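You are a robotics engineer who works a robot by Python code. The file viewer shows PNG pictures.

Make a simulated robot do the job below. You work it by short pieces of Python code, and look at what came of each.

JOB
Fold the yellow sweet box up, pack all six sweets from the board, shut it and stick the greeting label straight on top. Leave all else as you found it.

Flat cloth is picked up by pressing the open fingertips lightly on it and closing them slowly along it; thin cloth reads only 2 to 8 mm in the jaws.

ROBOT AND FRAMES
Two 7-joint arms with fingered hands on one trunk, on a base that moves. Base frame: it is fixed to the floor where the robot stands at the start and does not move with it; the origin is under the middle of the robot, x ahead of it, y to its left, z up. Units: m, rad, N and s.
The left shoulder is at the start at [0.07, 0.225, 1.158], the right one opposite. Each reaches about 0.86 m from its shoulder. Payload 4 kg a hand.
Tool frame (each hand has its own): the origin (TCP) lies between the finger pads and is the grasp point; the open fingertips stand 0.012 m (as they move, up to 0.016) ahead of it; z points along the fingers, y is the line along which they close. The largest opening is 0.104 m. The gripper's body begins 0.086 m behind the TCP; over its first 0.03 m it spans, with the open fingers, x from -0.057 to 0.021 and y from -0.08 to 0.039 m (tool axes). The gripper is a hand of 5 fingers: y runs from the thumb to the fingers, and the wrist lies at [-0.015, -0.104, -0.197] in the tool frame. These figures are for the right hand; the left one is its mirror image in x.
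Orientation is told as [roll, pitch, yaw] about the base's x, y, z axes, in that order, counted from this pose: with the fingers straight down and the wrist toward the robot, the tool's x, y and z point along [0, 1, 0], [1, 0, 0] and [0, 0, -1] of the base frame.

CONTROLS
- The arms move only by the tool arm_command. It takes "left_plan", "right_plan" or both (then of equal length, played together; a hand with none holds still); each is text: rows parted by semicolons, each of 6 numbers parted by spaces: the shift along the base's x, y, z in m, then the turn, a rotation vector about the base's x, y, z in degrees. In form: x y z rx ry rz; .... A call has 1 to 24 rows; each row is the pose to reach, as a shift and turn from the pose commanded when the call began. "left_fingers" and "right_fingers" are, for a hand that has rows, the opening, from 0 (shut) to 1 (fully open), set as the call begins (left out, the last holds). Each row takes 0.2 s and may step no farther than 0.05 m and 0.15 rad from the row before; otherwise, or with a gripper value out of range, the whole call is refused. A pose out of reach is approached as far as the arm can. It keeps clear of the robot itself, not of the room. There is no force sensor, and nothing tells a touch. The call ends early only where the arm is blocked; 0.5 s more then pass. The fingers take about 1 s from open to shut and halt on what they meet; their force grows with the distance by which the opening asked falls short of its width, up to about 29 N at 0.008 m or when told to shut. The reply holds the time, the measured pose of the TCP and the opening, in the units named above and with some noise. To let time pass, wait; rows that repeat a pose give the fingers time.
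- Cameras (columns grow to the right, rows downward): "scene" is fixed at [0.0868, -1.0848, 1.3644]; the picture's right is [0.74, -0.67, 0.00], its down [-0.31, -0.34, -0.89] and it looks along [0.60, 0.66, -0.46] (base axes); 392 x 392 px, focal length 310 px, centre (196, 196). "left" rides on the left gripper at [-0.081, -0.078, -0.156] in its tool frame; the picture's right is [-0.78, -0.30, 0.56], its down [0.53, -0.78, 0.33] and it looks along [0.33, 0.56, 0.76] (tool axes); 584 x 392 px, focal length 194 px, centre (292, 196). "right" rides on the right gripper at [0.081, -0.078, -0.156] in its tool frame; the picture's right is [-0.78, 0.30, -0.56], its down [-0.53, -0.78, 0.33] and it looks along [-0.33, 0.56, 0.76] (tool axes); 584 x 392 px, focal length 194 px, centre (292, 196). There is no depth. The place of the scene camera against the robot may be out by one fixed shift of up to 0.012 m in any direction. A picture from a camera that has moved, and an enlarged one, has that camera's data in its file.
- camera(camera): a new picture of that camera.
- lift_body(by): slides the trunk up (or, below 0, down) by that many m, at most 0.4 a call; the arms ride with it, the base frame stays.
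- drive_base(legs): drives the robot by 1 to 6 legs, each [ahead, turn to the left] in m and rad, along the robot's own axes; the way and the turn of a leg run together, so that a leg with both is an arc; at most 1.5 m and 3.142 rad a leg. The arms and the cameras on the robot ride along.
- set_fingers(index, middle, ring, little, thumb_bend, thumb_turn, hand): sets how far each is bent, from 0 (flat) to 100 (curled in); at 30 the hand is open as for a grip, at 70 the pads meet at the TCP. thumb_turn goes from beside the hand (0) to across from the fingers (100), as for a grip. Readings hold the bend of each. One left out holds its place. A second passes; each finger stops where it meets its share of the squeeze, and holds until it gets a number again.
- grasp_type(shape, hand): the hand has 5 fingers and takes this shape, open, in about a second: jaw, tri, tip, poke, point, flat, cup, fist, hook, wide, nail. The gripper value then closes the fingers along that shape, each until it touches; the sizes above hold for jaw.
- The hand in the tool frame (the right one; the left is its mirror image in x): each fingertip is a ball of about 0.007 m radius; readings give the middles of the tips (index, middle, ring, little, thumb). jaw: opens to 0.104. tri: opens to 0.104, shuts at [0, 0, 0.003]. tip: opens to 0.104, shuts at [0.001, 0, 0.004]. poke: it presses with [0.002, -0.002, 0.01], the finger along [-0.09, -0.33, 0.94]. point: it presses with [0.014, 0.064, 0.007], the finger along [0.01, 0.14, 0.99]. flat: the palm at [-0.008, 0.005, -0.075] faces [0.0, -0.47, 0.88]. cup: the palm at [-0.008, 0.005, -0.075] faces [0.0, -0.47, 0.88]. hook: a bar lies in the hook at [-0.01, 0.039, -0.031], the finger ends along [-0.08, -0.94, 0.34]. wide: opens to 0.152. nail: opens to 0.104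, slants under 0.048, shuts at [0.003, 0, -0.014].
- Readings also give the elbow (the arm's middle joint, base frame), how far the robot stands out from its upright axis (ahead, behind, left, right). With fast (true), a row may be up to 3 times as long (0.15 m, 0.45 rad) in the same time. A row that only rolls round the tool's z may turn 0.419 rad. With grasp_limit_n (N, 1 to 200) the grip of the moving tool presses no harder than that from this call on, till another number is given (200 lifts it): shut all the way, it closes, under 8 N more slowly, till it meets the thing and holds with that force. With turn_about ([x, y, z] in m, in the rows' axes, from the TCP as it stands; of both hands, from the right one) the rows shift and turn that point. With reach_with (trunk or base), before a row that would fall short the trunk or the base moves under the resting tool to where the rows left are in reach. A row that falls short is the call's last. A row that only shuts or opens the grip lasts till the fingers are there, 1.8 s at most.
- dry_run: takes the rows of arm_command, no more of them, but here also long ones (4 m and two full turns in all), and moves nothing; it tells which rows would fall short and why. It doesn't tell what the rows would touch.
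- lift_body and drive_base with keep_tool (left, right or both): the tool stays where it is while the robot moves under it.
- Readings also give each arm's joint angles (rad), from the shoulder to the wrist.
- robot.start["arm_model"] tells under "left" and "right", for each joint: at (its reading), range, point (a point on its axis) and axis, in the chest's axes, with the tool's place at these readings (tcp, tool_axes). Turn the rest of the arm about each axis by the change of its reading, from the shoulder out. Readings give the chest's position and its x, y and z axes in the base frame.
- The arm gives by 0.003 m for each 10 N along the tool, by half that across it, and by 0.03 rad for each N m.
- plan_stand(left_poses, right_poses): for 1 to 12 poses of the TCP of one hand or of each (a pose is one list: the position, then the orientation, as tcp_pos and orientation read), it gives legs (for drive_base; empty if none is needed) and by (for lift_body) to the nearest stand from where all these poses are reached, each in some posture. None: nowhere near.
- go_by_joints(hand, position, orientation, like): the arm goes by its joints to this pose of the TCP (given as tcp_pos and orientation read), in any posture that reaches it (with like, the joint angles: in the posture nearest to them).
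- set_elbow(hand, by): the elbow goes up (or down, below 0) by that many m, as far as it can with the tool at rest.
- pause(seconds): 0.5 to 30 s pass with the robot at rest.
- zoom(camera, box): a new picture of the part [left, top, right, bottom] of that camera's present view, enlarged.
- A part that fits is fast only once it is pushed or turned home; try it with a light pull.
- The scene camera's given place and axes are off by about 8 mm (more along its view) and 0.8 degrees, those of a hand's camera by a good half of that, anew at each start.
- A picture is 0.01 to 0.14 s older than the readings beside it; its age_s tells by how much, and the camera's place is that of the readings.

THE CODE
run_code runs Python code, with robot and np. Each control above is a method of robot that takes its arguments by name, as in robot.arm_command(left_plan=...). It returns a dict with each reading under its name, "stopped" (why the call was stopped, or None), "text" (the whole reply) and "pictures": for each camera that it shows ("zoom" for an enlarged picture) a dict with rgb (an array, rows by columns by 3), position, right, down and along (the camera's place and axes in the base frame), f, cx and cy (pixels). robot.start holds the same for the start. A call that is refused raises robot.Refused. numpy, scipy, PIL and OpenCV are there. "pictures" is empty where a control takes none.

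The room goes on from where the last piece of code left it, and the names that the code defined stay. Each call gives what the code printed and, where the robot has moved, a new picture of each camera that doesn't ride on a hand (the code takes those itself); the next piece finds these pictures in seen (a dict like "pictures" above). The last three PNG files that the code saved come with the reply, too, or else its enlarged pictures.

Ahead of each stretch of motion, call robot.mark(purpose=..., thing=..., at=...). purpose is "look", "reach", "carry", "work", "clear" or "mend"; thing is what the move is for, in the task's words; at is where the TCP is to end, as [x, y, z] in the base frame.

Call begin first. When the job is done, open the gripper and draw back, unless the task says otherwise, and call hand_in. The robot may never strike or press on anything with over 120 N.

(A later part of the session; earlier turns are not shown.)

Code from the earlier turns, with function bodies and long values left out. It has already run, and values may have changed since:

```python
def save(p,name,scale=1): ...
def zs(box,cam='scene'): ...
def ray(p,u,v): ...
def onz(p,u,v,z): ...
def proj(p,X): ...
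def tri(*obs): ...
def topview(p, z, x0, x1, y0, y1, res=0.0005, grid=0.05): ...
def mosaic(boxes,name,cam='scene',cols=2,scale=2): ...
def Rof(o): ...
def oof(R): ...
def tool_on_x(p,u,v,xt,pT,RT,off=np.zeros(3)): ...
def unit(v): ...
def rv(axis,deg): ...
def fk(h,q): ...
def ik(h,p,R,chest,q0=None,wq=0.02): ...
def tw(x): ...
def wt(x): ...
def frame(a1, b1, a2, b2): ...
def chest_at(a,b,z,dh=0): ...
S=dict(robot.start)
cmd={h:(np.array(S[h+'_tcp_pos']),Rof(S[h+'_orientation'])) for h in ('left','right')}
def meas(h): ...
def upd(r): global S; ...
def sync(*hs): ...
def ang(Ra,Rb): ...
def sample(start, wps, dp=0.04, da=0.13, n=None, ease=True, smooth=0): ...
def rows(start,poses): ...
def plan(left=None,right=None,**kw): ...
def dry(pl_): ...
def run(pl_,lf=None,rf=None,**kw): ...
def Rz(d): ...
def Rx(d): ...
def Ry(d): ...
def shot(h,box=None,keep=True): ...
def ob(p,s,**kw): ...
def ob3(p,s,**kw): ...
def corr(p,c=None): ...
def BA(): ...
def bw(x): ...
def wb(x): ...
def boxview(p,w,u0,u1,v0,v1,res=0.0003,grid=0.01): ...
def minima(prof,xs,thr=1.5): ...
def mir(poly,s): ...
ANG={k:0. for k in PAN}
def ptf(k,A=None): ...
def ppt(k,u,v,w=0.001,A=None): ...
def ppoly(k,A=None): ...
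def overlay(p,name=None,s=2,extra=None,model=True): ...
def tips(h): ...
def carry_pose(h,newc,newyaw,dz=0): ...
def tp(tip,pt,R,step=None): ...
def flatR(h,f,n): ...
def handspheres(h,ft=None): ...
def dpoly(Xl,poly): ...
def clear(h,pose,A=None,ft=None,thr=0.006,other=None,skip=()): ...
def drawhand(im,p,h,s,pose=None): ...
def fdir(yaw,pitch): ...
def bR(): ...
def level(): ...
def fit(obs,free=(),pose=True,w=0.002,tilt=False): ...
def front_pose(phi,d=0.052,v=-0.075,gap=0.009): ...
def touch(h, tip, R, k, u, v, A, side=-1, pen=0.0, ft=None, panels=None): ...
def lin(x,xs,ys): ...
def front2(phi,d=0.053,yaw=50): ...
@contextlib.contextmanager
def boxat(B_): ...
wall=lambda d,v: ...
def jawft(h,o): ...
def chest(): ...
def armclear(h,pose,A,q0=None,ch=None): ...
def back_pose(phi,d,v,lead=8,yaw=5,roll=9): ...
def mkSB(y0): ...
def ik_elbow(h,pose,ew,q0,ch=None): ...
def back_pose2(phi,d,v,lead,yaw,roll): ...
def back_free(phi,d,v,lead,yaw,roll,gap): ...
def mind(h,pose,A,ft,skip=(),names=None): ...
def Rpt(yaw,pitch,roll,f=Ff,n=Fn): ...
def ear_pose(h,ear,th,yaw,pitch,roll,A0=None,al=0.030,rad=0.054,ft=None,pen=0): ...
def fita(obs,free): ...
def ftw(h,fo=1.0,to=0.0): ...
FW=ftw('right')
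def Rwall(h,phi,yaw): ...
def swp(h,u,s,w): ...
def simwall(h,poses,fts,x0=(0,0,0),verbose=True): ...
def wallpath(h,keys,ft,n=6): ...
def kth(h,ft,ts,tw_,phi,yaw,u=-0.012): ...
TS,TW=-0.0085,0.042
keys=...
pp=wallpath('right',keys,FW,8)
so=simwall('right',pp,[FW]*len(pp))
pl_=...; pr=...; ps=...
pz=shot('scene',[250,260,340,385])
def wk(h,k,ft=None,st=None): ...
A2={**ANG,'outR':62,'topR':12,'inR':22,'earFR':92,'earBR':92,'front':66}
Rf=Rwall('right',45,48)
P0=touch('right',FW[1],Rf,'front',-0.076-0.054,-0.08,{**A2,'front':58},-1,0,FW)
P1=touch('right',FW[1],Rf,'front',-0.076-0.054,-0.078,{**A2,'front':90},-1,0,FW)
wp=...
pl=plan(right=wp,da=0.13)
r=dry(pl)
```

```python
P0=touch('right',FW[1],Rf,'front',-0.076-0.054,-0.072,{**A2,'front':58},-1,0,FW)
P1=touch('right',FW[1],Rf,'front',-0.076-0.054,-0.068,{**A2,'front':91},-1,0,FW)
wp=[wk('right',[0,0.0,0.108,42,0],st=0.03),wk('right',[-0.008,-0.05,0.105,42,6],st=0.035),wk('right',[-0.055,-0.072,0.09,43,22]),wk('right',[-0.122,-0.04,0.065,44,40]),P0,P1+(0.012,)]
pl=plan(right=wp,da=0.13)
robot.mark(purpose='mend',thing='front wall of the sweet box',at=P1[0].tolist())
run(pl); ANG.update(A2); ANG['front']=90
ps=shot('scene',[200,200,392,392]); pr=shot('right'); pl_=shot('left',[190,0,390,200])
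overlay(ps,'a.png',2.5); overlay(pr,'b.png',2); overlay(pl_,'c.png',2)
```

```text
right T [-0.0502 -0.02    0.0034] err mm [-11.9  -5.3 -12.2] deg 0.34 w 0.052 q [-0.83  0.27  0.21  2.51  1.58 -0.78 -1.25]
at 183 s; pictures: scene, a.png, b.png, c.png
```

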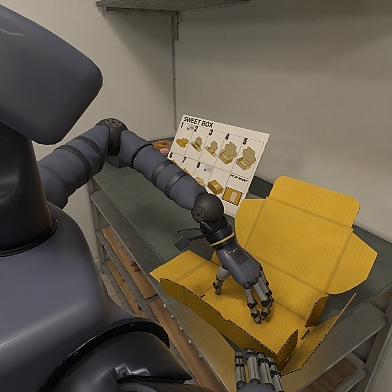

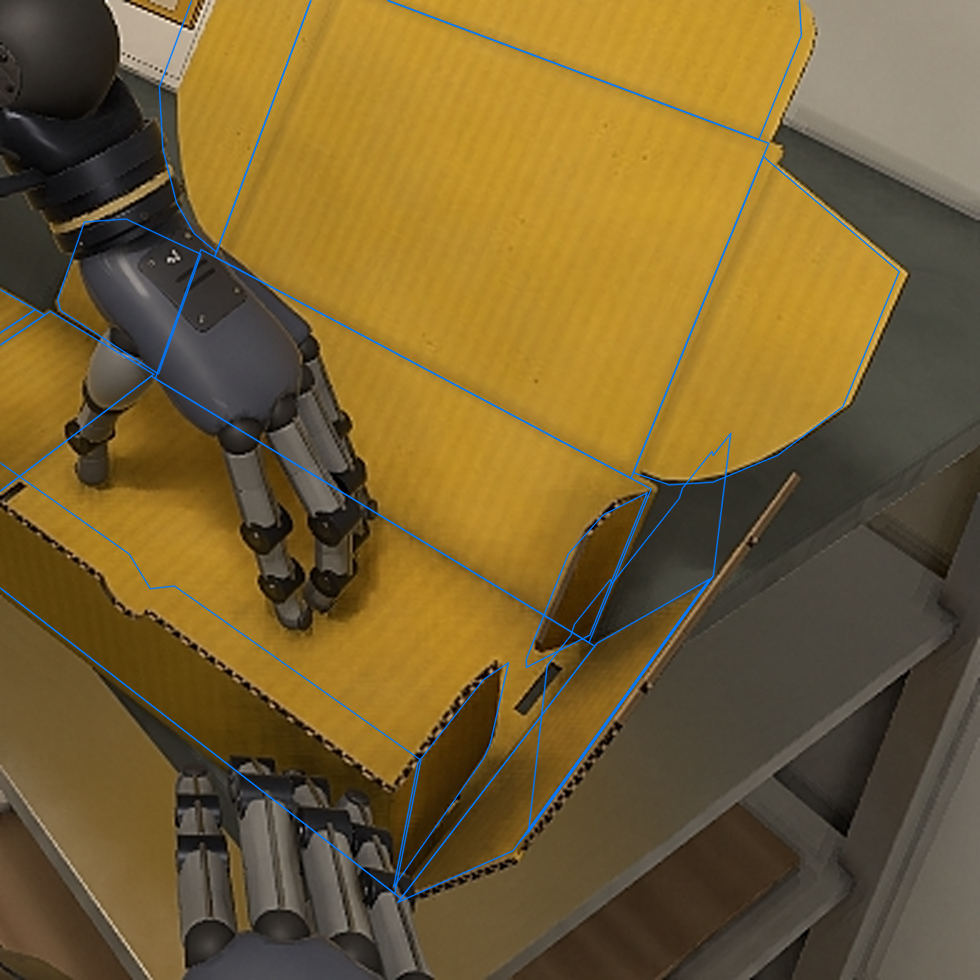

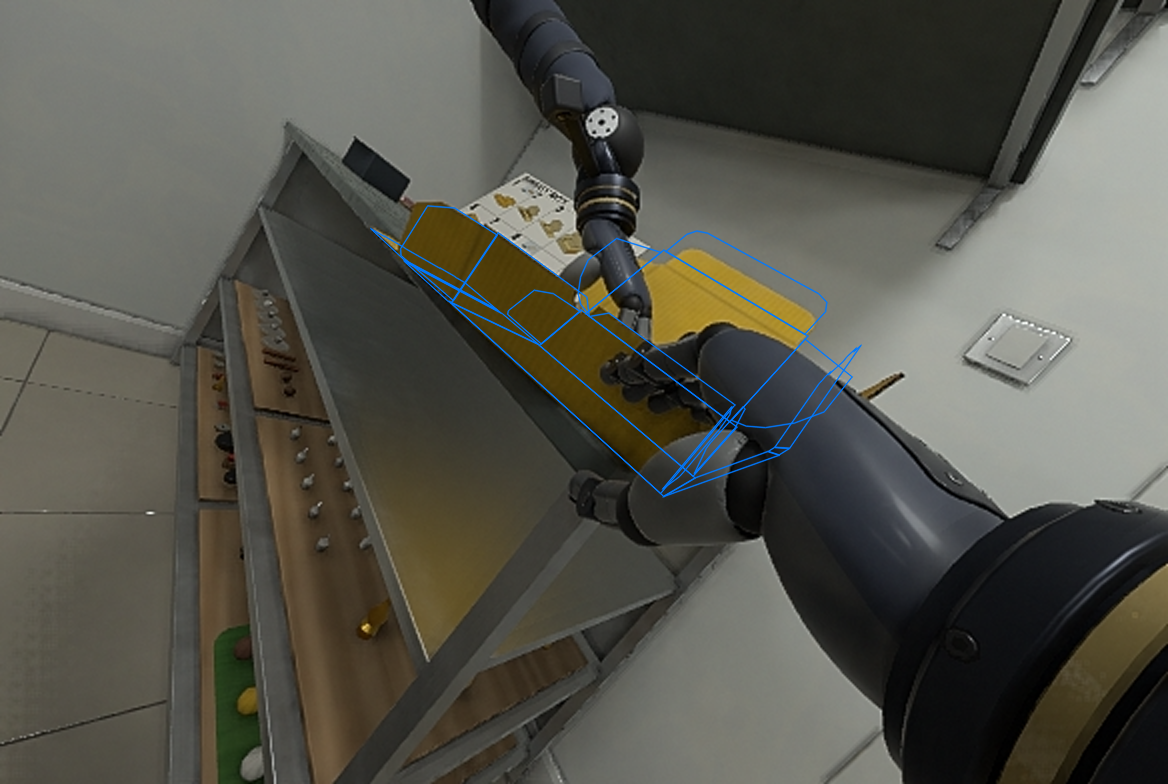

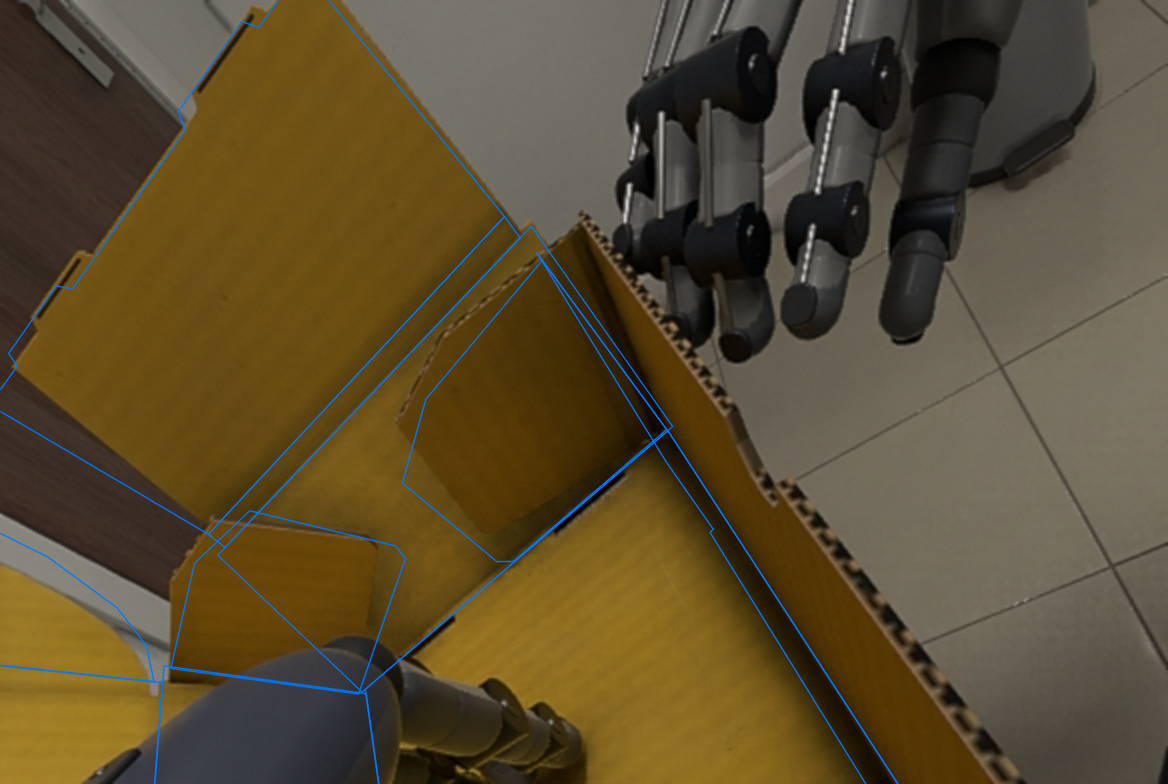

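```python
print(S['text'][:500]); sync('right')
fita([(ps,2.5,{'inRb':(796,476),'outRf':(518,860),'frontR':(394,788),'notch':(133,613),'flapR':(907,273),'backR':(656,488),'earFR':(497,663),'earBRi':(537,648)}),(pr,2,{'inRb':(903,375)}),(pl_,2,{'inRb':(16,368),'frontR':(582,214),'earFRi':(485,535),'earFR':(398,418),'earBR':(210,520),'earBRi':(374,545),'outRf':(527,223)})],['outR','topR','inR','earFR','earBR','front','back','lid'])
for phi,yaw in [(45,48),(38,42),(32,42),(30,36),(25,45)]:
    P1=touch('right',FW[1],Rwall('right',phi,yaw),'front',-0.076-0.054,-0.066,{**ANG,'front':91},-1,0,FW)
    print(phi,yaw,armclear('right',P1,ANG)[:2],clear('right',P1,{**ANG,'front':91},FW,thr=0.012),np.round(wb(P1[0]+P1[1]@FW[1]),3))
```

```text
clock: 180.1
left_tcp_pos: [0.4958, -0.7634, 0.8323]
left_orientation: [0.011, -0.022, -1.497]
left_gripper_width: 0.091
left_shape: jaw
left_bend: [31.0, 30.0, 30.0, 30.0, 38.0, 97.0]
left_fingertips: [[-0.0055, 0.0566, 0.0031], [0.0108, 0.0581, 0.0029], [0.0267, 0.0594, 0.0], [0.0428, 0.0571, -0.019], [-0.0005, -0.0566, 0.001]]
left_joint angles: [1.759, 0.625, -2.03, 2.018, 1.667, -0.531, -0.176]
left_elbow: [0.4283, -0.377, 1.1429]
right_tcp_pos: [0.3573, -0.8995, 0.8237]
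right_orientation: 
{'outR': 60.2, 'topR': 16.1, 'inR': 0.1, 'earFR': 91.7, 'earBR': 91.1, 'front': 78.2, 'back': 58.3, 'lid': -0.5} [('inRb', 1.7), ('outRf', 1.4), ('frontR', 1.3), ('notch', 2.1), ('flapR', 1.3), ('backR', 0.6), ('earFR', 2.2), ('earBRi', 2.2), ('inRb', 56.2), ('inRb', 1.1), ('frontR', 0.1), ('earFRi', 3.8), ('earFR', 2.0), ('earBR', 3.2), ('earBRi', 1.5), ('outRf', 0.9)]
45 48 (array([-0.75,  0.28,  0.19,  2.49,  1.56, -0.79, -1.19]), np.float64(0.006)) ring-front 0, lit-earFR 7 [-0.093 -0.066  0.055]
38 42 (array([-0.7 ,  0.28,  0.2 ,  2.4 ,  1.77, -0.88, -1.37]), np.float64(0.0)) lit-front 0, lit-earFR 6 [-0.095 -0.066  0.055]
32 42 (array([-0.68,  0.18,  0.21,  2.32,  1.89, -0.96, -1.52]), np.float64(0.0)) ring-front -0, lit-earFR 6 [-0.094 -0.066  0.055]
30 36 (array([-0.61,  0.22,  0.22,  2.25,  1.96, -1.07, -1.53]), np.float64(0.0)) lit-front 0, lit-earFR 6 [-0.098 -0.066  0.055]
25 45 (array([-0.68,  0.05,  0.21,  2.24,  1.98, -1.03, -1.69]), np.float64(0.0)) ring-front -0, lit-earFR 6 [-0.094 -0.066  0.055]
at 183 s; pictures: none, as the robot has not moved
```

```python
ANG.update(topR=8,inR=8)
P1=touch('right',FW[1],Rwall('right',34,42),'front',-0.076-0.054,-0.066,{**ANG,'front':91.5},-1,0,FW)
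# holder leaned about the line through index and thumb
def leanpose(P,deg,piv,dz=0):
    Rd=rv(bR()@np.array([0,-1.,0]),deg); return (piv+Rd@(P[0]-piv)+[0,0,dz],Rd@P[1])
HL0=cmd['left']; piv=HL0[0]+bR()@np.array([-0.002,0,-0.003])
HL=leanpose(HL0,14,piv,-0.001); print('lean check',np.round(wb(HL[0]+HL[1]@np.array([0.015,-0.104,-0.197])),3))
Hm=(HL[0]+[0,0,0.005],HL[1])
WL=[]
for ph,lam,al,phi,yaw in [(52,0,0.105,52,2),(66,0,0.125,50,-3),(78,4,0.16,48,-8),(85,11,0.19,46,-12),(89,18,0.20,46,-14)]:
    A={**ANG,'back':ph,'lid':lam,'front':84}
    P=touch('right',FW[0],Rwall('right',phi,yaw),'lid',0.076+al,-0.09,A,-1,0,FW,panels=['back','lid','tuck']); WL.append(P)
    print(ph,lam,np.round(wb(P[0]+P[1]@FW[0]),3),clear('right',P,A,FW,thr=0.012,other=Hm),armclear('right',P,A)[:2],'| L',clear('left',Hm,A,thr=0.02,skip=('base',)),armclear('left',Hm,A)[3])
out=[tp(FW[1],bw([-0.112,-0.10,0.06]),Rwall('right',36,38),0.03),wk('right',[-0.095,-0.06,0.075,40,28]),wk('right',[-0.03,-0.085,0.085,44,18],st=0.045),wk('right',[0.08,-0.08,0.085,48,8],st=0.045),wk('right',[0.17,-0.05,0.075,52,2],st=0.045)]
WP=[P1+(0.01,)]+out+[WL[0]+(0.035,)]+[w+(0.025,) for w in WL[1:]]
pl=plan(right=WP,da=0.13)
for i,P in enumerate(pl['right'][:20]): print(i,np.round(wb(P[0]+P[1]@FW[1]),3),clear('right',P,{**ANG,'front':84},FW,thr=0.008))
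r=dry(pl)
```

```text
lean check [-0.035  0.139  0.201]
52 0 [ 0.157 -0.09   0.071] mid1-lid 0, palm-flapR -8 (array([ 0.86,  0.28, -0.13,  0.92,  1.62, -1.75, -1.41]), np.float64(0.0)) | L thumb-outL 19, ind-TABLE -1 (np.float64(0.106), 'front')
66 0 [ 0.139 -0.09   0.11 ] ind-lid 0, ind1-flapR -2 (array([ 0.9 ,  0.28, -0.12,  0.94,  1.68, -1.84, -1.36]), np.float64(0.0)) | L thumb-outL 19, ind-TABLE -1 (np.float64(0.106), 'front')
78 4 [ 0.112 -0.09   0.157] ind-lid 0, ind-flapR 0 (array([ 0.92,  0.29, -0.12,  1.04,  1.78, -1.91, -1.24]), np.float64(0.0)) | L thumb-outL 19, ind-TABLE -1 (np.float64(0.102), 'flapL')
85 11 [ 0.078 -0.09   0.191] ind-lid -0, ind-flapR 4 (array([ 0.9 ,  0.31, -0.11,  1.16,  1.9 , -1.94, -1.12]), np.float64(0.0)) | L thumb-outL 19, ind-TABLE -1 (np.float64(0.063), 'flapL')
89 18 [ 0.048 -0.09   0.198] ind-lid -0, ind-tuck 11, ind-flapR 5 (array([ 0.84,  0.34, -0.12,  1.3 ,  1.97, -1.93, -1.05]), np.float64(0.0)) | L thumb-outL 19, ind-TABLE -1 (np.float64(0.033), 'flapL')
0 [-0.103 -0.069  0.046] lit-front 3, lit-earFR 6
1 [-0.098 -0.067  0.051] lit-front -3, lit-earFR 2
2 [-0.097 -0.072  0.056] lit-front -6, lit-earFR -2
3 [-0.109 -0.095  0.059] ring-front 7, ring-earFR 8
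4 [-0.106 -0.127  0.065] 
5 [-0.099 -0.16   0.072] 
6 [-0.078 -0.184  0.078] 
7 [-0.042 -0.198  0.083] 
8 [-0.002 -0.202  0.085] 
9 [ 0.038 -0.2    0.085] 
10 [ 0.079 -0.198  0.085] 
11 [ 0.119 -0.185  0.081] 
12 [ 0.159 -0.172  0.076] 
13 [ 0.171 -0.144  0.074] 
14 [ 0.173 -0.11   0.073] 
15 [ 0.17  -0.088  0.081] ind-lid 5, palm-flapR -2
16 [ 0.159 -0.087  0.105] ind-lid -8, mid1-flapR -9
17 [ 0.147 -0.087  0.127] ring-lid -8, ring1-flapR -10
18 [ 0.134 -0.086  0.149] lit-lid -0, thumb-flapR -5
19 [ 0.117 -0.085  0.169] 
dry(23 rows): every row is in reach
right fingertips at the last pose, as now bent (base frame): [[0.55, -0.884, 1.02], [0.565, -0.878, 1.019], [0.583, -0.876, 1.022], [0.603, -0.885, 1.033], [0.57, -0.928, 0.973]]
at 185 s; pictures: scene
```

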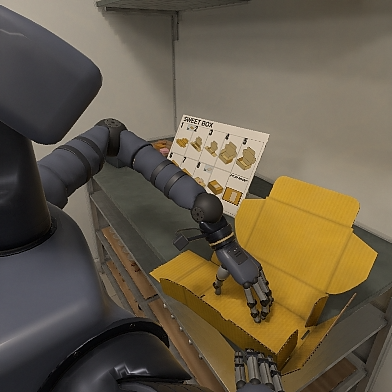

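```python
WL[0]=touch('right',FW[0],Rwall('right',45,0),'lid',0.076+0.11,-0.09,{**ANG,'back':52,'lid':0},-1,0,FW,panels=['back','lid','tuck'])
robot.mark(purpose='mend',thing='front wall of the sweet box',at=P1[0].tolist())
run(plan(right=[P1+(0.012,)],da=0.12))
pz=shot('left',[190,0,390,200]); ANG['front']=91; overlay(pz,'c.png',1.5)
pl=plan(right=out+[WL[0]+(0.035,)]+[w+(0.025,) for w in WL[1:]],da=0.13); n=len(pl['right'])
L=sample(cmd['left'],[HL],n=n-6); pl['left']=L+[HL]*6
r=dry(pl)
if 'fall short' not in r['text']:
    robot.mark(purpose='mend',thing='back wall and lid of the sweet box',at=WL[-1][0].tolist())
    run(pl); ANG.update(front=83,back=89,lid=18)
    ps=shot('scene',[200,160,392,392]); pr=shot('right'); pl_=shot('left')
    overlay(ps,'a.png',2.5); overlay(pl_,'b.png',2); print(S['left_bend'])
```

```text
right T [-0.0333 -0.0092  0.009 ] err mm [-1.3 -0.3  1. ] deg 0.17 w 0.052 q [-0.7   0.25  0.19  2.35  1.88 -0.89 -1.49]
dry(21 rows): every row is in reach
left fingertips at the last pose, as now bent (base frame): [[0.493, -0.819, 0.822], [0.51, -0.82, 0.825], [0.524, -0.819, 0.833], [0.535, -0.816, 0.855], [0.489, -0.706, 0.825]]
right fingertips at the last pose, as now bent (base frame): [[0.55, -0.884, 1.02], [0.565, -0.878, 1.019], [0.582, -0.877, 1.02], [0.602, -0.885, 1.033], [0.57, -0.928, 0.973]]
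right T [ 0.1621 -0.0099  0.1594] err mm [-1.6 -2.7 -0.9] deg 0.33 w 0.0509 q [ 0.87  0.5  -0.36  1.31  2.17 -1.78 -1.13]
left T [0.0605 0.1359 0.011 ] err mm [ 0.1 -2.4  5.1] deg 0.35 w 0.0925 q [ 1.75  0.63 -2.03  2.17  1.05 -0.59  0.27]
[30.0, 31.0, 30.0, 30.0, 38.0, 97.0]
at 197 s; pictures: scene, c.png, a.png, b.png
```

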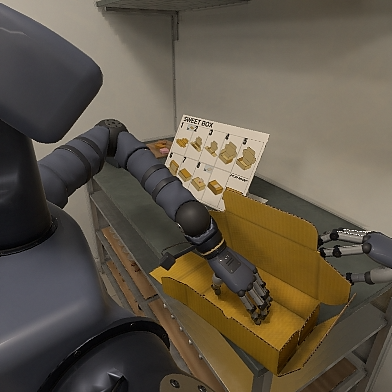

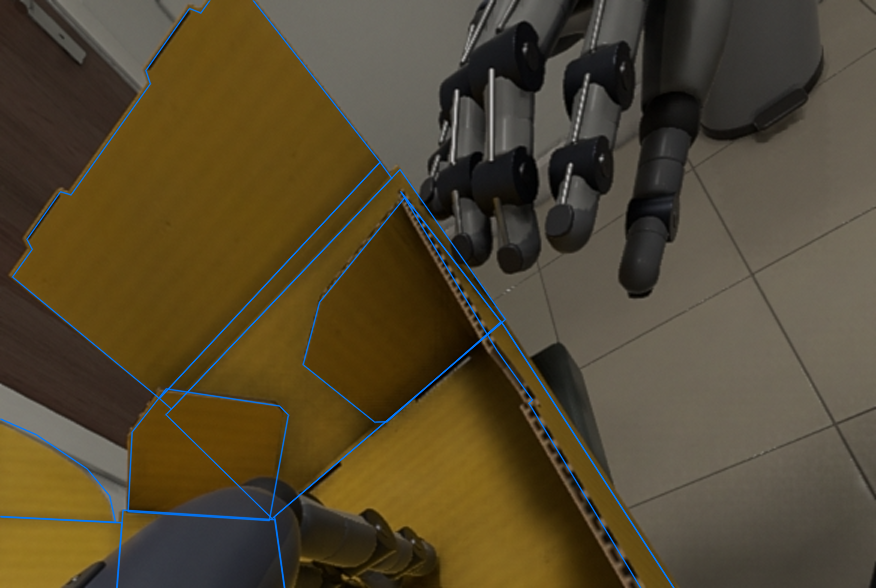

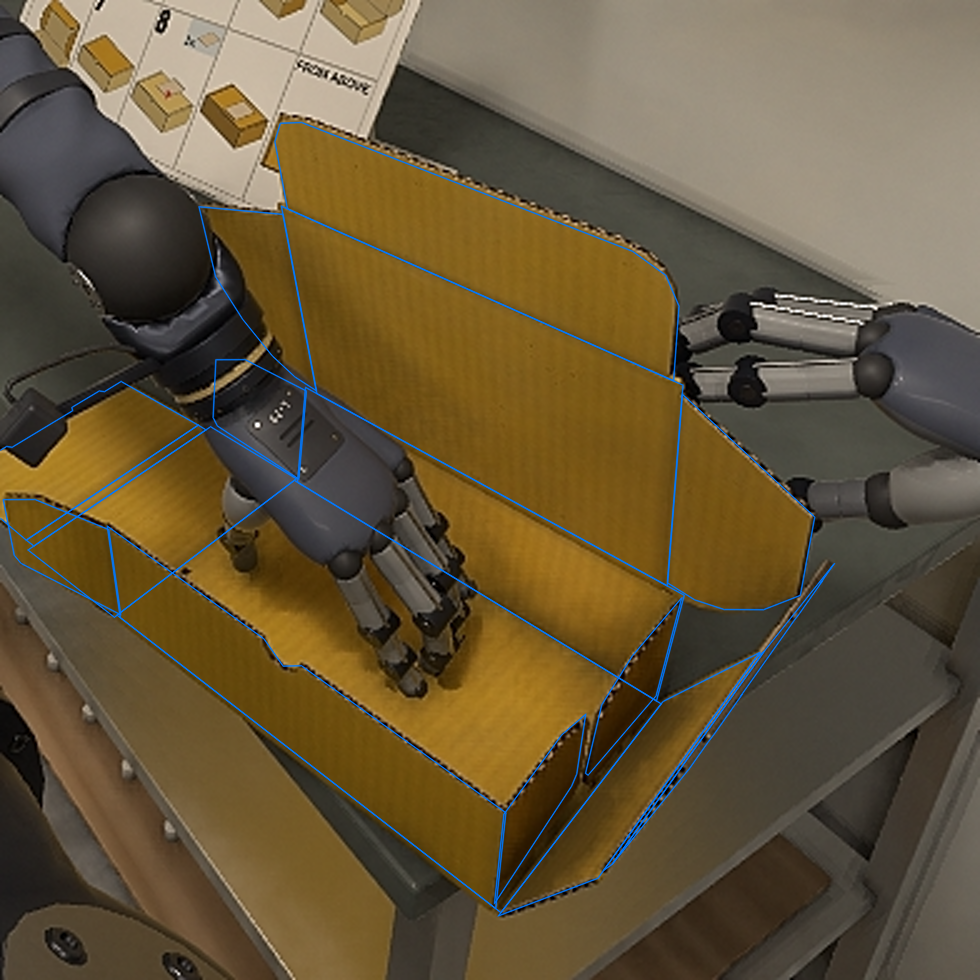

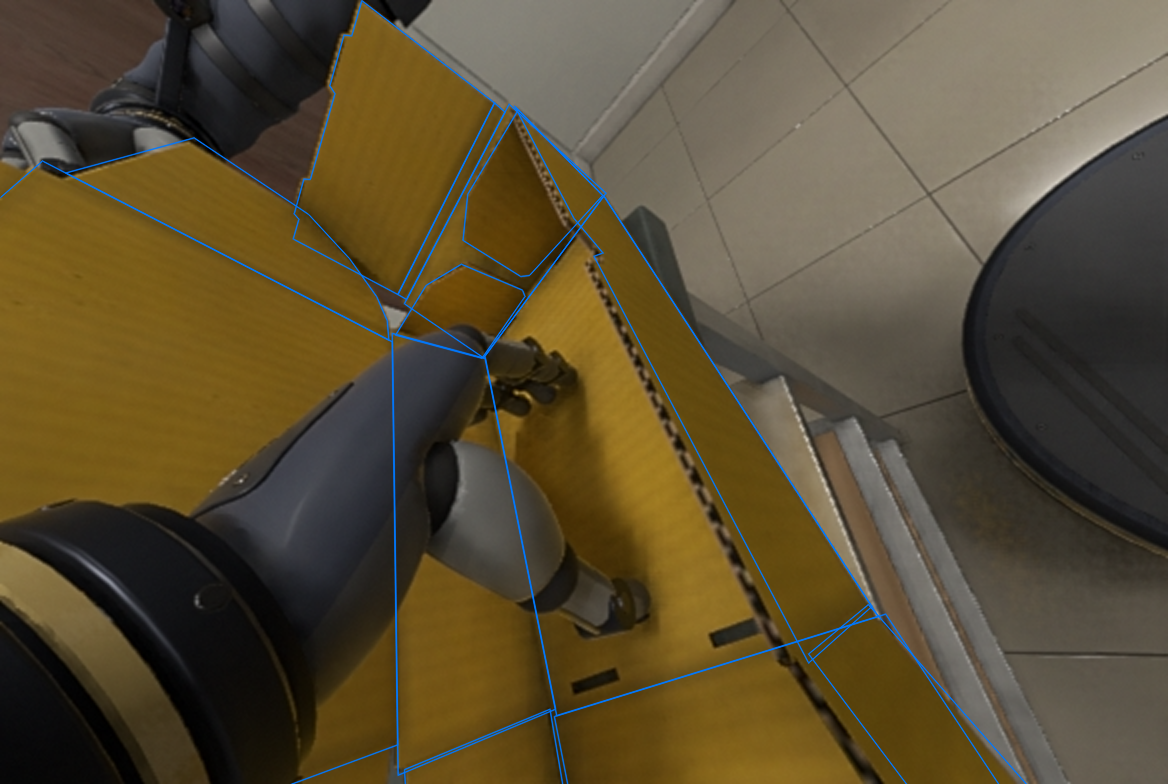

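```python
fita([(ps,2.5,{'flapR':(813,515),'flapR2':(799,596),'frontR':(505,809),'backR':(683,598),'lidRf':(681,381),'flapL':(200,206),'inRb':(832,563),'earFR':(584,716)}),(pl_,2,{'flapR':(193,140),'inRf':(361,3),'frontR':(516,117)})],['back','lid','flapR','front','outR','inR','earFR'])
A={**ANG,'back':90}
Pw=touch('right',FW[0],Rwall('right',50,-13),'back',0.076+0.063,-0.095,A,-1,0,FW,panels=['back','lid'])
Pmid=touch('right',FW[0],Rwall('right',48,-13),'lid',0.076+0.125,-0.093,{**A,'lid':12},-1,0,FW,panels=['back','lid'])
for P in (Pmid,Pw): print(np.round(wb(P[0]+P[1]@FW[0]),3),clear('right',P,A,FW,thr=0.01),armclear('right',P,A)[:2])
for ln in (6,2,-2,-4):
    H=leanpose(HL0,ln,piv); Hm=(H[0]+[0,0,0.005],H[1])
    print(ln,[(lam,clear('left',Hm,{**A,'lid':lam},thr=0.003,skip=('base',)),armclear('left',Hm,{**A,'lid':lam})[3]) for lam in (18,10,6)])
```

```text
{'back': 89.6, 'lid': 16.8, 'flapR': 11.3, 'front': 84.7, 'outR': 58.6, 'inR': 11.8, 'earFR': 92.2} [('flapR', 0.6), ('flapR2', 0.5), ('frontR', 1.3), ('backR', 1.2), ('lidRf', 1.1), ('flapL', 0.6), ('inRb', 0.2), ('earFR', 1.2), ('flapR', 1.5), ('inRf', 1.1), ('frontR', 4.2)]
[ 0.073 -0.093  0.127] ind-lid 4, ind-flapR 9 (array([ 0.86,  0.46, -0.42,  1.12,  2.07, -1.8 , -1.33]), np.float64(0.0))
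[ 0.084 -0.095  0.064] ind-back -0, ind-lid 2, ind-earBR 5, ind-flapR 3 (array([ 0.86,  0.43, -0.47,  0.96,  2.  , -1.82, -1.51]), np.float64(0.0))
6 [(18, 'cuff-flapL 0, mid-TABLE 1', (np.float64(0.003), 'flapL')), (10, 'mid-TABLE 1', (np.float64(0.02), 'flapL')), (6, 'mid-TABLE 1', (np.float64(0.029), 'flapL'))]
2 [(18, 'cuff-lid -6, cuff-tuck -0, cuff-flapL -12, mid-TABLE -0', (np.float64(-0.01), 'flapL')), (10, 'mid-TABLE -0', (np.float64(0.006), 'flapL')), (6, 'mid-TABLE -0', (np.float64(0.015), 'flapL'))]
-2 [(18, 'cuff-lid -16, cuff-tuck -4, cuff-flapL -25, mid-TABLE -1', (np.float64(-0.023), 'flapL')), (10, 'cuff-lid -1, cuff-flapL -10, mid-TABLE -1', (np.float64(-0.008), 'flapL')), (6, 'cuff-flapL -1, mid-TABLE -1', (np.float64(0.001), 'flapL'))]
-4 [(18, 'cuff-lid -20, cuff-tuck -5, cuff-flapL -31, mid-TABLE -1', (np.float64(-0.028), 'flapL')), (10, 'cuff-lid -6, cuff-flapL -17, mid-TABLE -1', (np.float64(-0.015), 'flapL')), (6, 'cuff-lid 1, cuff-flapL -8, mid-TABLE -1', (np.float64(-0.006), 'flapL'))]
at 197 s; pictures: none, as the robot has not moved
```

```python
Rr=sample(cmd['right'],[(Pmid[0]+bR()@[0.003,0,0],Pmid[1]),Pw],dp=0.035); n=len(Rr)
H6=leanpose(HL0,7,piv,-0.0005); H2=leanpose(HL0,-2.5,piv,0.0005)
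pl={'right':Rr+[Pw]*3,'left':sample(cmd['left'],[H6],n=n)+sample(H6,[H2],n=3,ease=False)}
r=dry(pl)
if 'fall short' not in r['text']:
    robot.mark(purpose='mend',thing='lid of the sweet box',at=Pw[0].tolist())
    run(pl); ANG.update(back=90,lid=7)
    ps=shot('scene',[200,160,392,392]); pl_=shot('left')
    overlay(ps,'a.png',2.5); overlay(pl_,'b.png',2); print(S['left_bend'])
```

```text
dry(8 rows): every row is in reach
left fingertips at the last pose, as now bent (base frame): [[0.493, -0.819, 0.824], [0.51, -0.82, 0.823], [0.526, -0.819, 0.826], [0.542, -0.816, 0.844], [0.489, -0.705, 0.826]]
right fingertips at the last pose, as now bent (base frame): [[0.58, -0.889, 0.884], [0.603, -0.881, 0.885], [0.619, -0.878, 0.889], [0.639, -0.888, 0.899], [0.607, -0.934, 0.843]]
right T [ 0.2014 -0.0081  0.0319] err mm [ 0.4 -2.   2.4] deg 0.96 w 0.0553 q [ 0.86  0.42 -0.44  0.94  1.98 -1.84 -1.5 ]
left T [0.0627 0.1361 0.0135] err mm [ 1.4 -2.4  6.6] deg 1.52 w 0.091 q [ 1.77  0.61 -2.05  1.99  1.79 -0.52 -0.26]
[38.0, 30.0, 30.0, 30.0, 38.0, 96.0]
at 203 s; pictures: scene, a.png, b.png
```

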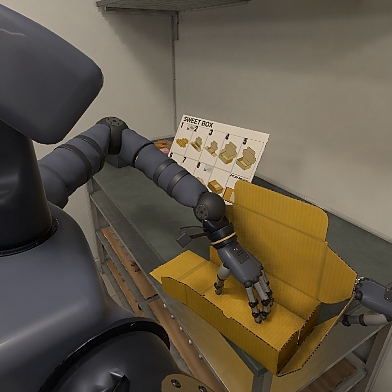

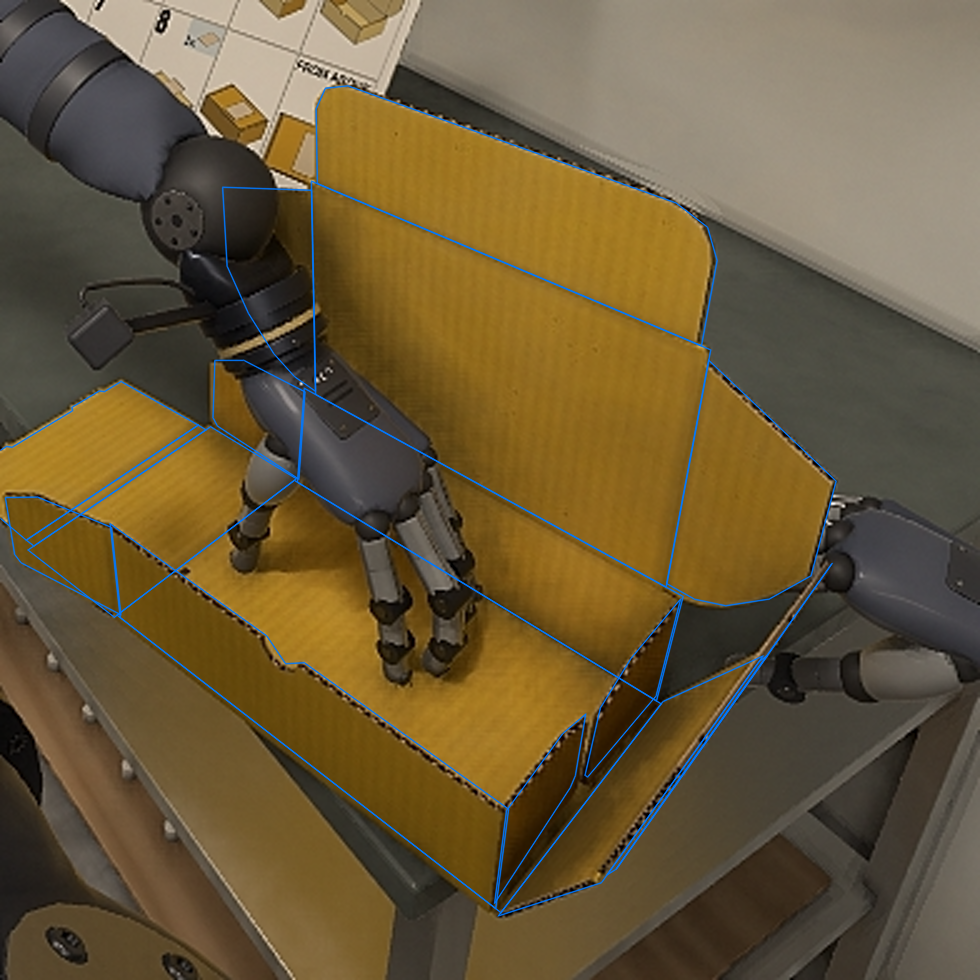

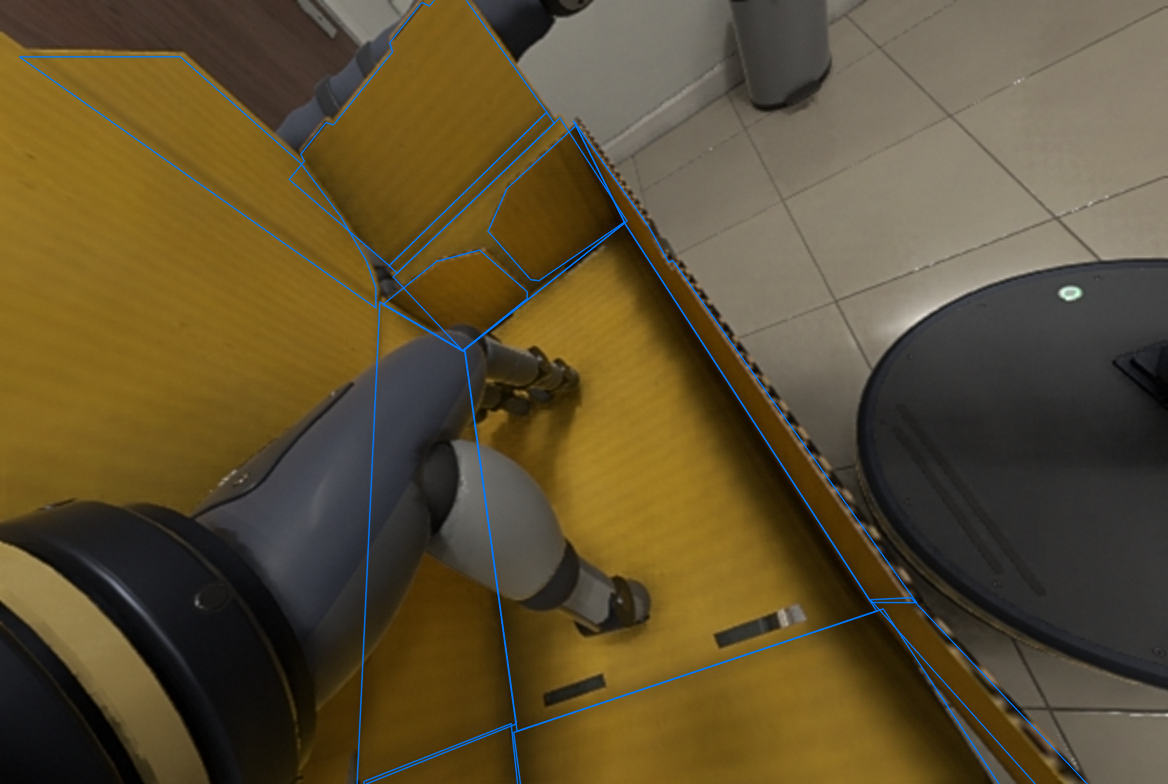

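```python
def chainpt(al,tau,d,off=0.0085):
    a=np.radians(al); p=np.array([0,0.001])+0.0712*np.array([-np.cos(a),np.sin(a)]); a+=np.radians(tau/2); p=p+0.0068*np.array([-np.cos(a),np.sin(a)]); a+=np.radians(tau/2)
    e=np.array([-np.cos(a),np.sin(a)]); n=np.array([-np.sin(a),-np.cos(a)]); return p+e*d+n*off
RK=[(59,18,0.052,30),(72,28,0.054,38),(84,40,0.056,48),(88,55,0.053,58),(89,72,0.050,63),(89,90,0.048,67),(89,110,0.050,74),(89,128,0.055,86)]
keys=[]
for al,tau,d,phi in RK:
    s_,w_=chainpt(al,tau,d); k=[-0.002,s_,w_,phi,0]; keys.append(k); P=wk('right',k); A={**ANG,'back':82,'outR':al,'topR':tau/2,'inR':tau/2}
    th=wb(P[0]+P[1]@FW[4]); print(al,tau,np.round(k,3),'thumb s,w',np.round([th[1]+0.118,th[2]],4),clear('right',P,A,FW,thr=0.008,other=meas('left')))
k0=list(keys[0]); k0[1]-=0.008
wp=[wk('right',[0.115,-0.02,0.072,48,-10],st=0.03),wk('right',[0.10,-0.078,0.095,42,-4],st=0.04),wk('right',[0.04,-0.085,0.112,35,0],st=0.04),wk('right',k0,st=0.035)]
pl=plan(right=wp)
for i,P in enumerate(pl['right']): print(i,np.round(wb(P[0]+P[1]@FW[1]),3),clear('right',P,{**ANG,'back':82},FW,thr=0.008))
r=dry(pl)
if 'fall short' not in r['text']:
    robot.mark(purpose='reach',thing='right side wall of the sweet box',at=wp[-1][0].tolist())
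    run(pl); ANG.update(back=82,lid=7)
    ps=shot('scene',[200,160,392,392]); pl_=shot('left'); pr=shot('right')
    overlay(ps,'a.png',2.5); overlay(pl_,'b.png',2); overlay(pr,'c.png',2)
```

```text
59 18 [-0.002 -0.059  0.117 30.     0.   ] thumb s,w [-0.0934  0.0588] mid-inR -0
72 28 [-0.002 -0.021  0.13  38.     0.   ] thumb s,w [-0.0635  0.0772] mid-inR 0
84 40 [-0.002  0.018  0.13  48.     0.   ] thumb s,w [-0.0321  0.0847] mid-inR -0
88 55 [-0.002  0.038  0.117 58.     0.   ] thumb s,w [-0.0199  0.0816] mid-inR 0
89 72 [-0.002  0.047  0.102 63.     0.   ] thumb s,w [-0.0133  0.0718] thumb-outR 4, thumb-topR 4, mid-inR -0
89 90 [-0.002  0.051  0.086 67.     0.   ] thumb s,w [-0.0111  0.0605] thumb-outR 2, thumb-topR 7, ind-inR -0
89 110 [-0.002  0.054  0.068 74.     0.   ] thumb s,w [-0.0108  0.0498] thumb-outR 1, ind-inR -1
89 128 [-0.002  0.054  0.049 86.     0.   ] thumb s,w [-0.0136  0.0447] thumb-outR 4, ind-inR -1
0 [ 0.104 -0.102  0.067] ind-back -5, ind-lid -2, ind-earBR -5, ind-flapR -2
1 [ 0.112 -0.128  0.071] 
2 [ 0.11  -0.159  0.08 ] 
3 [ 0.101 -0.193  0.094] 
4 [ 0.071 -0.199  0.103] 
5 [ 0.038 -0.202  0.112] 
6 [ 0.011 -0.191  0.115] 
7 [-0.002 -0.185  0.117] 
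dry(8 rows): every row is in reach
right fingertips at the last pose, as now bent (base frame): [[0.485, -0.985, 0.94], [0.507, -0.983, 0.937], [0.524, -0.985, 0.94], [0.541, -1.002, 0.944], [0.498, -1.018, 0.879]]
right T [ 0.1073 -0.1117  0.0679] err mm [-2.3 -1.2  0.7] deg 0.47 w 0.0502 q [ 0.29  0.69 -0.05  1.45  2.39 -1.68 -1.39]
at 210 s; pictures: scene, a.png, b.png, c.png
```

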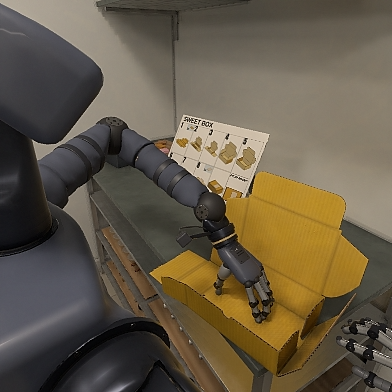

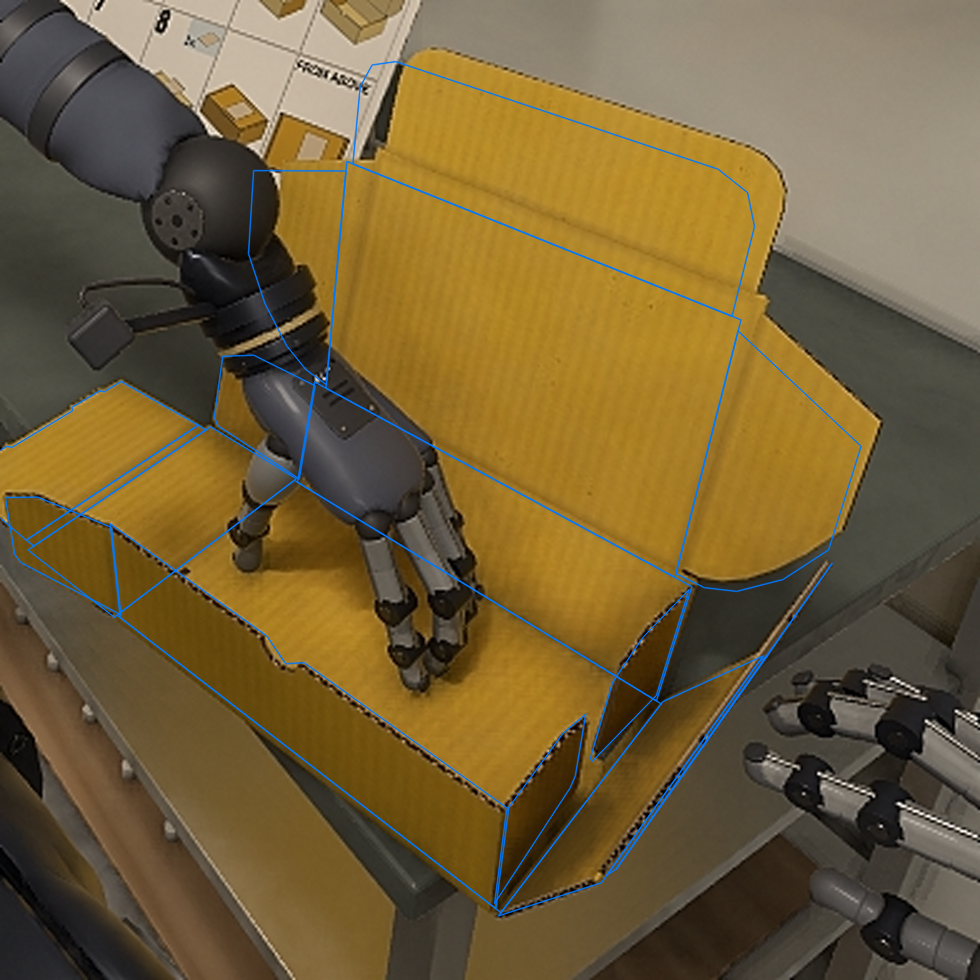

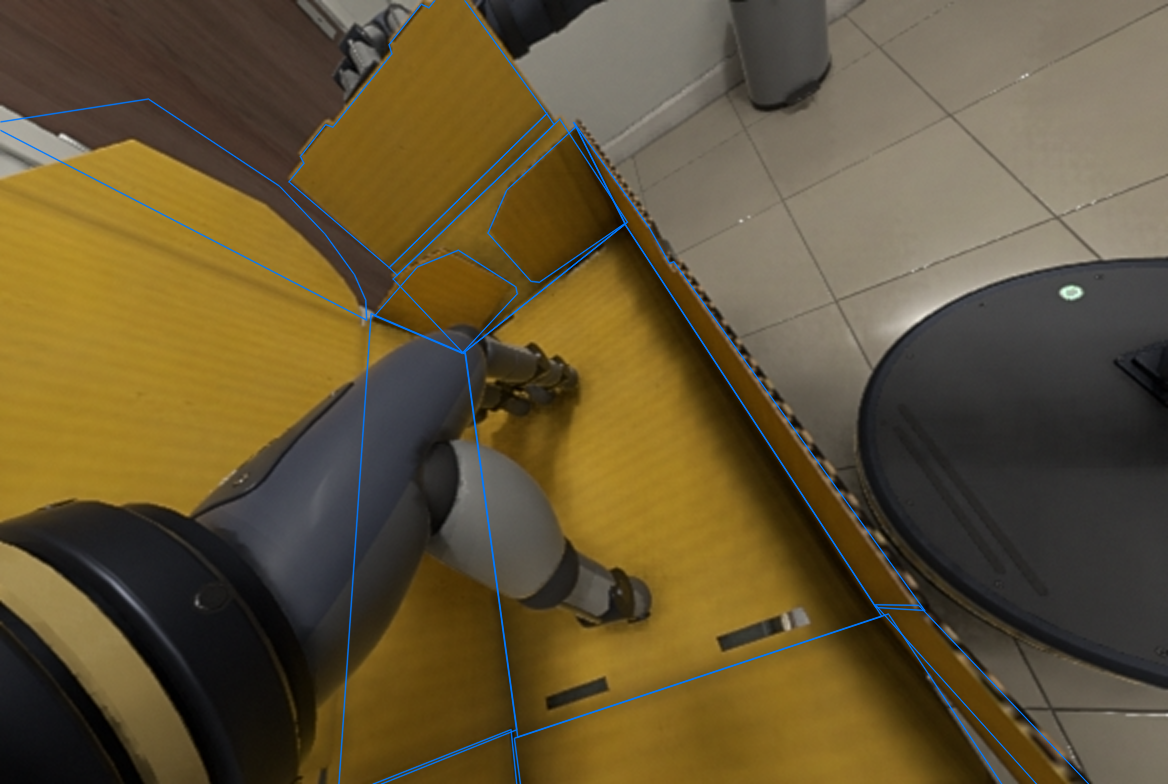

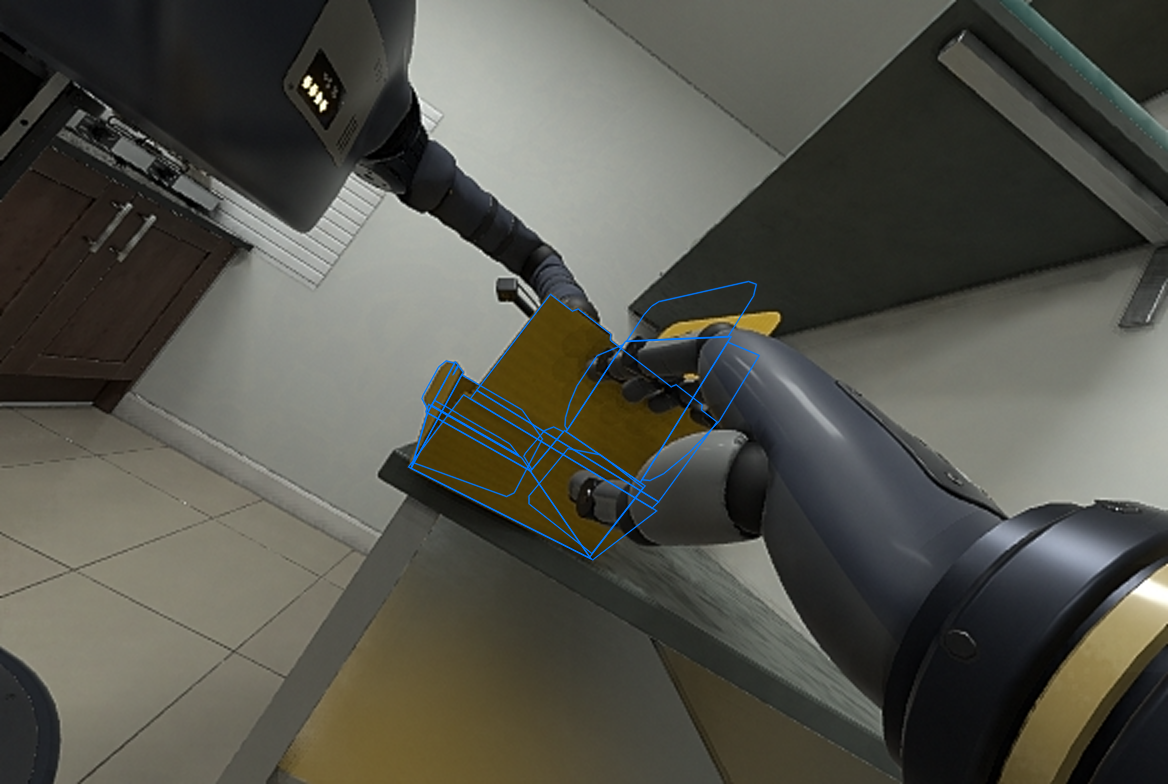

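```python
pz=shot('scene',[290,280,350,340]); pz2=shot('left',[170,90,290,190])
fita([(ps,2.5,{'flapR':(881,421),'lidRf':(768,298),'lidLf':(377,149),'backR':(698,586),'cutLidR':(685,570),'earBRi':(596,750)}),(pl_,2,{'flapR':(133,139)})],['back','lid','flapR','earBR'])
overlay(pz,'a.png',2.2); overlay(pz2,'b.png',1.8)
```

```text
{'back': 77.2, 'lid': 3.1, 'flapR': 10.6, 'earBR': 89.9} [('flapR', 0.3), ('lidRf', 1.2), ('lidLf', 0.5), ('backR', 2.4), ('cutLidR', 1.1), ('earBRi', 0.7), ('flapR', 2.1)]
at 213 s; pictures: a.png, b.png
```

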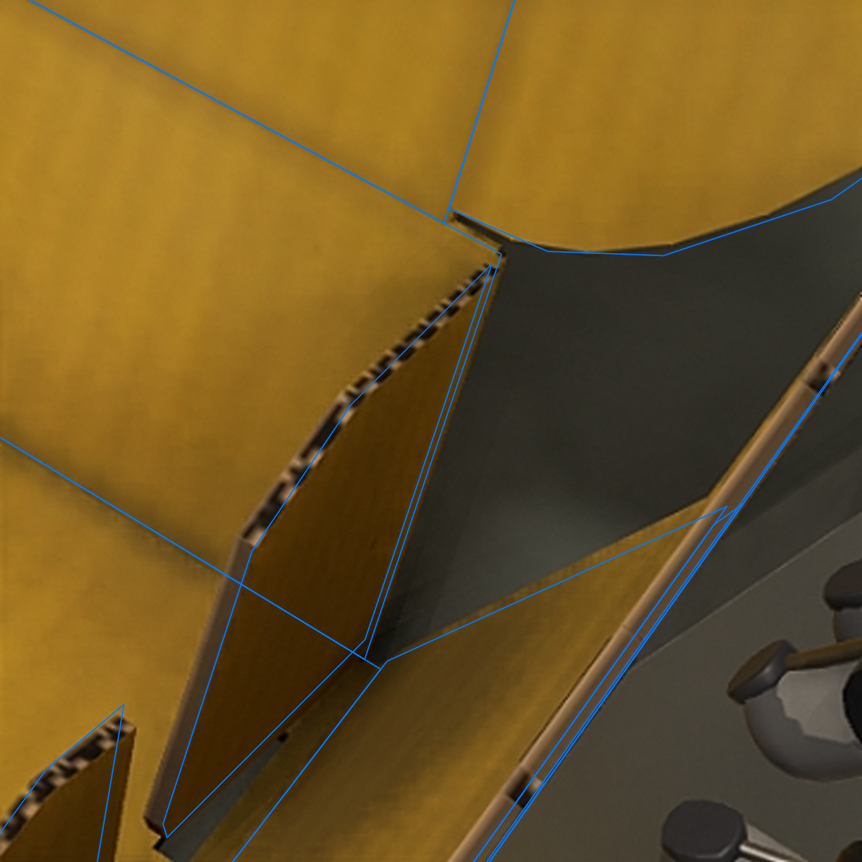

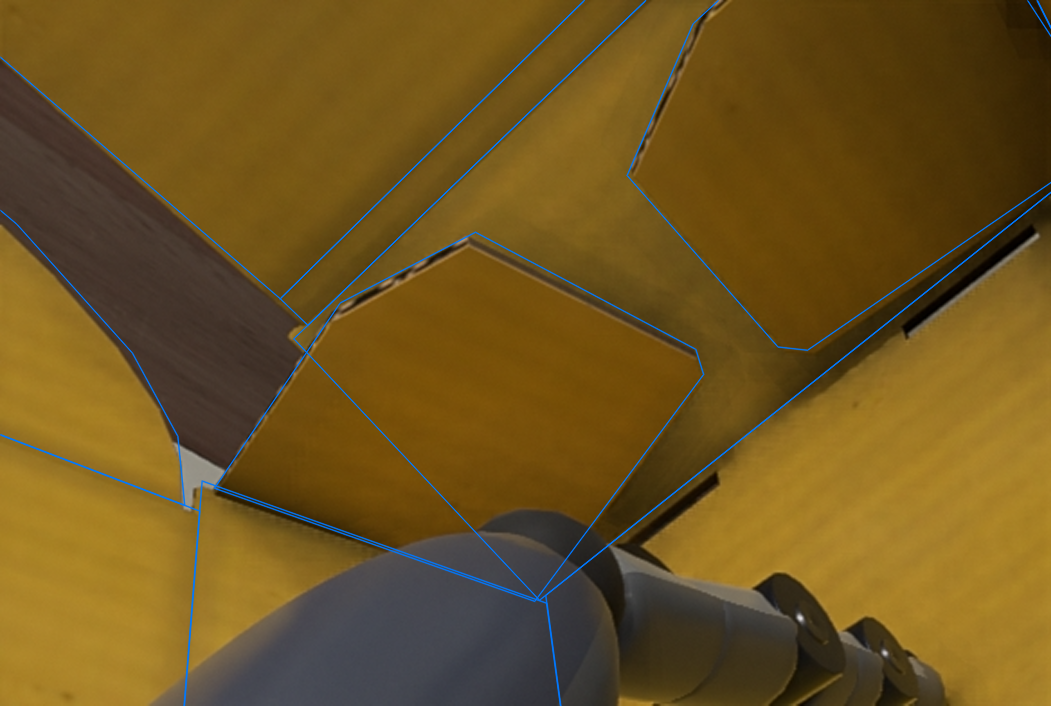

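```python
wp=[wk('right',k,st=0.022) for k in keys[:5]]
pl=plan(right=wp,da=0.10); r=dry(pl)
if 'fall short' not in r['text']:
    robot.mark(purpose='work',thing='right side wall of the sweet box',at=wp[-1][0].tolist())
    run(pl); ANG.update(outR=89,topR=36,inR=36)
    ps=shot('scene',[200,200,392,392]); pl_=shot('left',[140,20,360,200]); pr=shot('right')
    overlay(ps,'a.png',2.5); overlay(pl_,'b.png',2); overlay(pr,'c.png',2)
```

```text
dry(8 rows): every row is in reach
right fingertips at the last pose, as now bent (base frame): [[0.473, -0.874, 0.921], [0.499, -0.87, 0.922], [0.516, -0.869, 0.926], [0.533, -0.881, 0.94], [0.492, -0.93, 0.892]]
right T [ 0.0866 -0.0223  0.0798] err mm [-1.1 -1.7  1.7] deg 0.3 w 0.0502 q [ 0.52  0.78 -0.35  1.89  1.95 -1.43 -0.97]
at 220 s; pictures: scene, a.png, b.png, c.png
```

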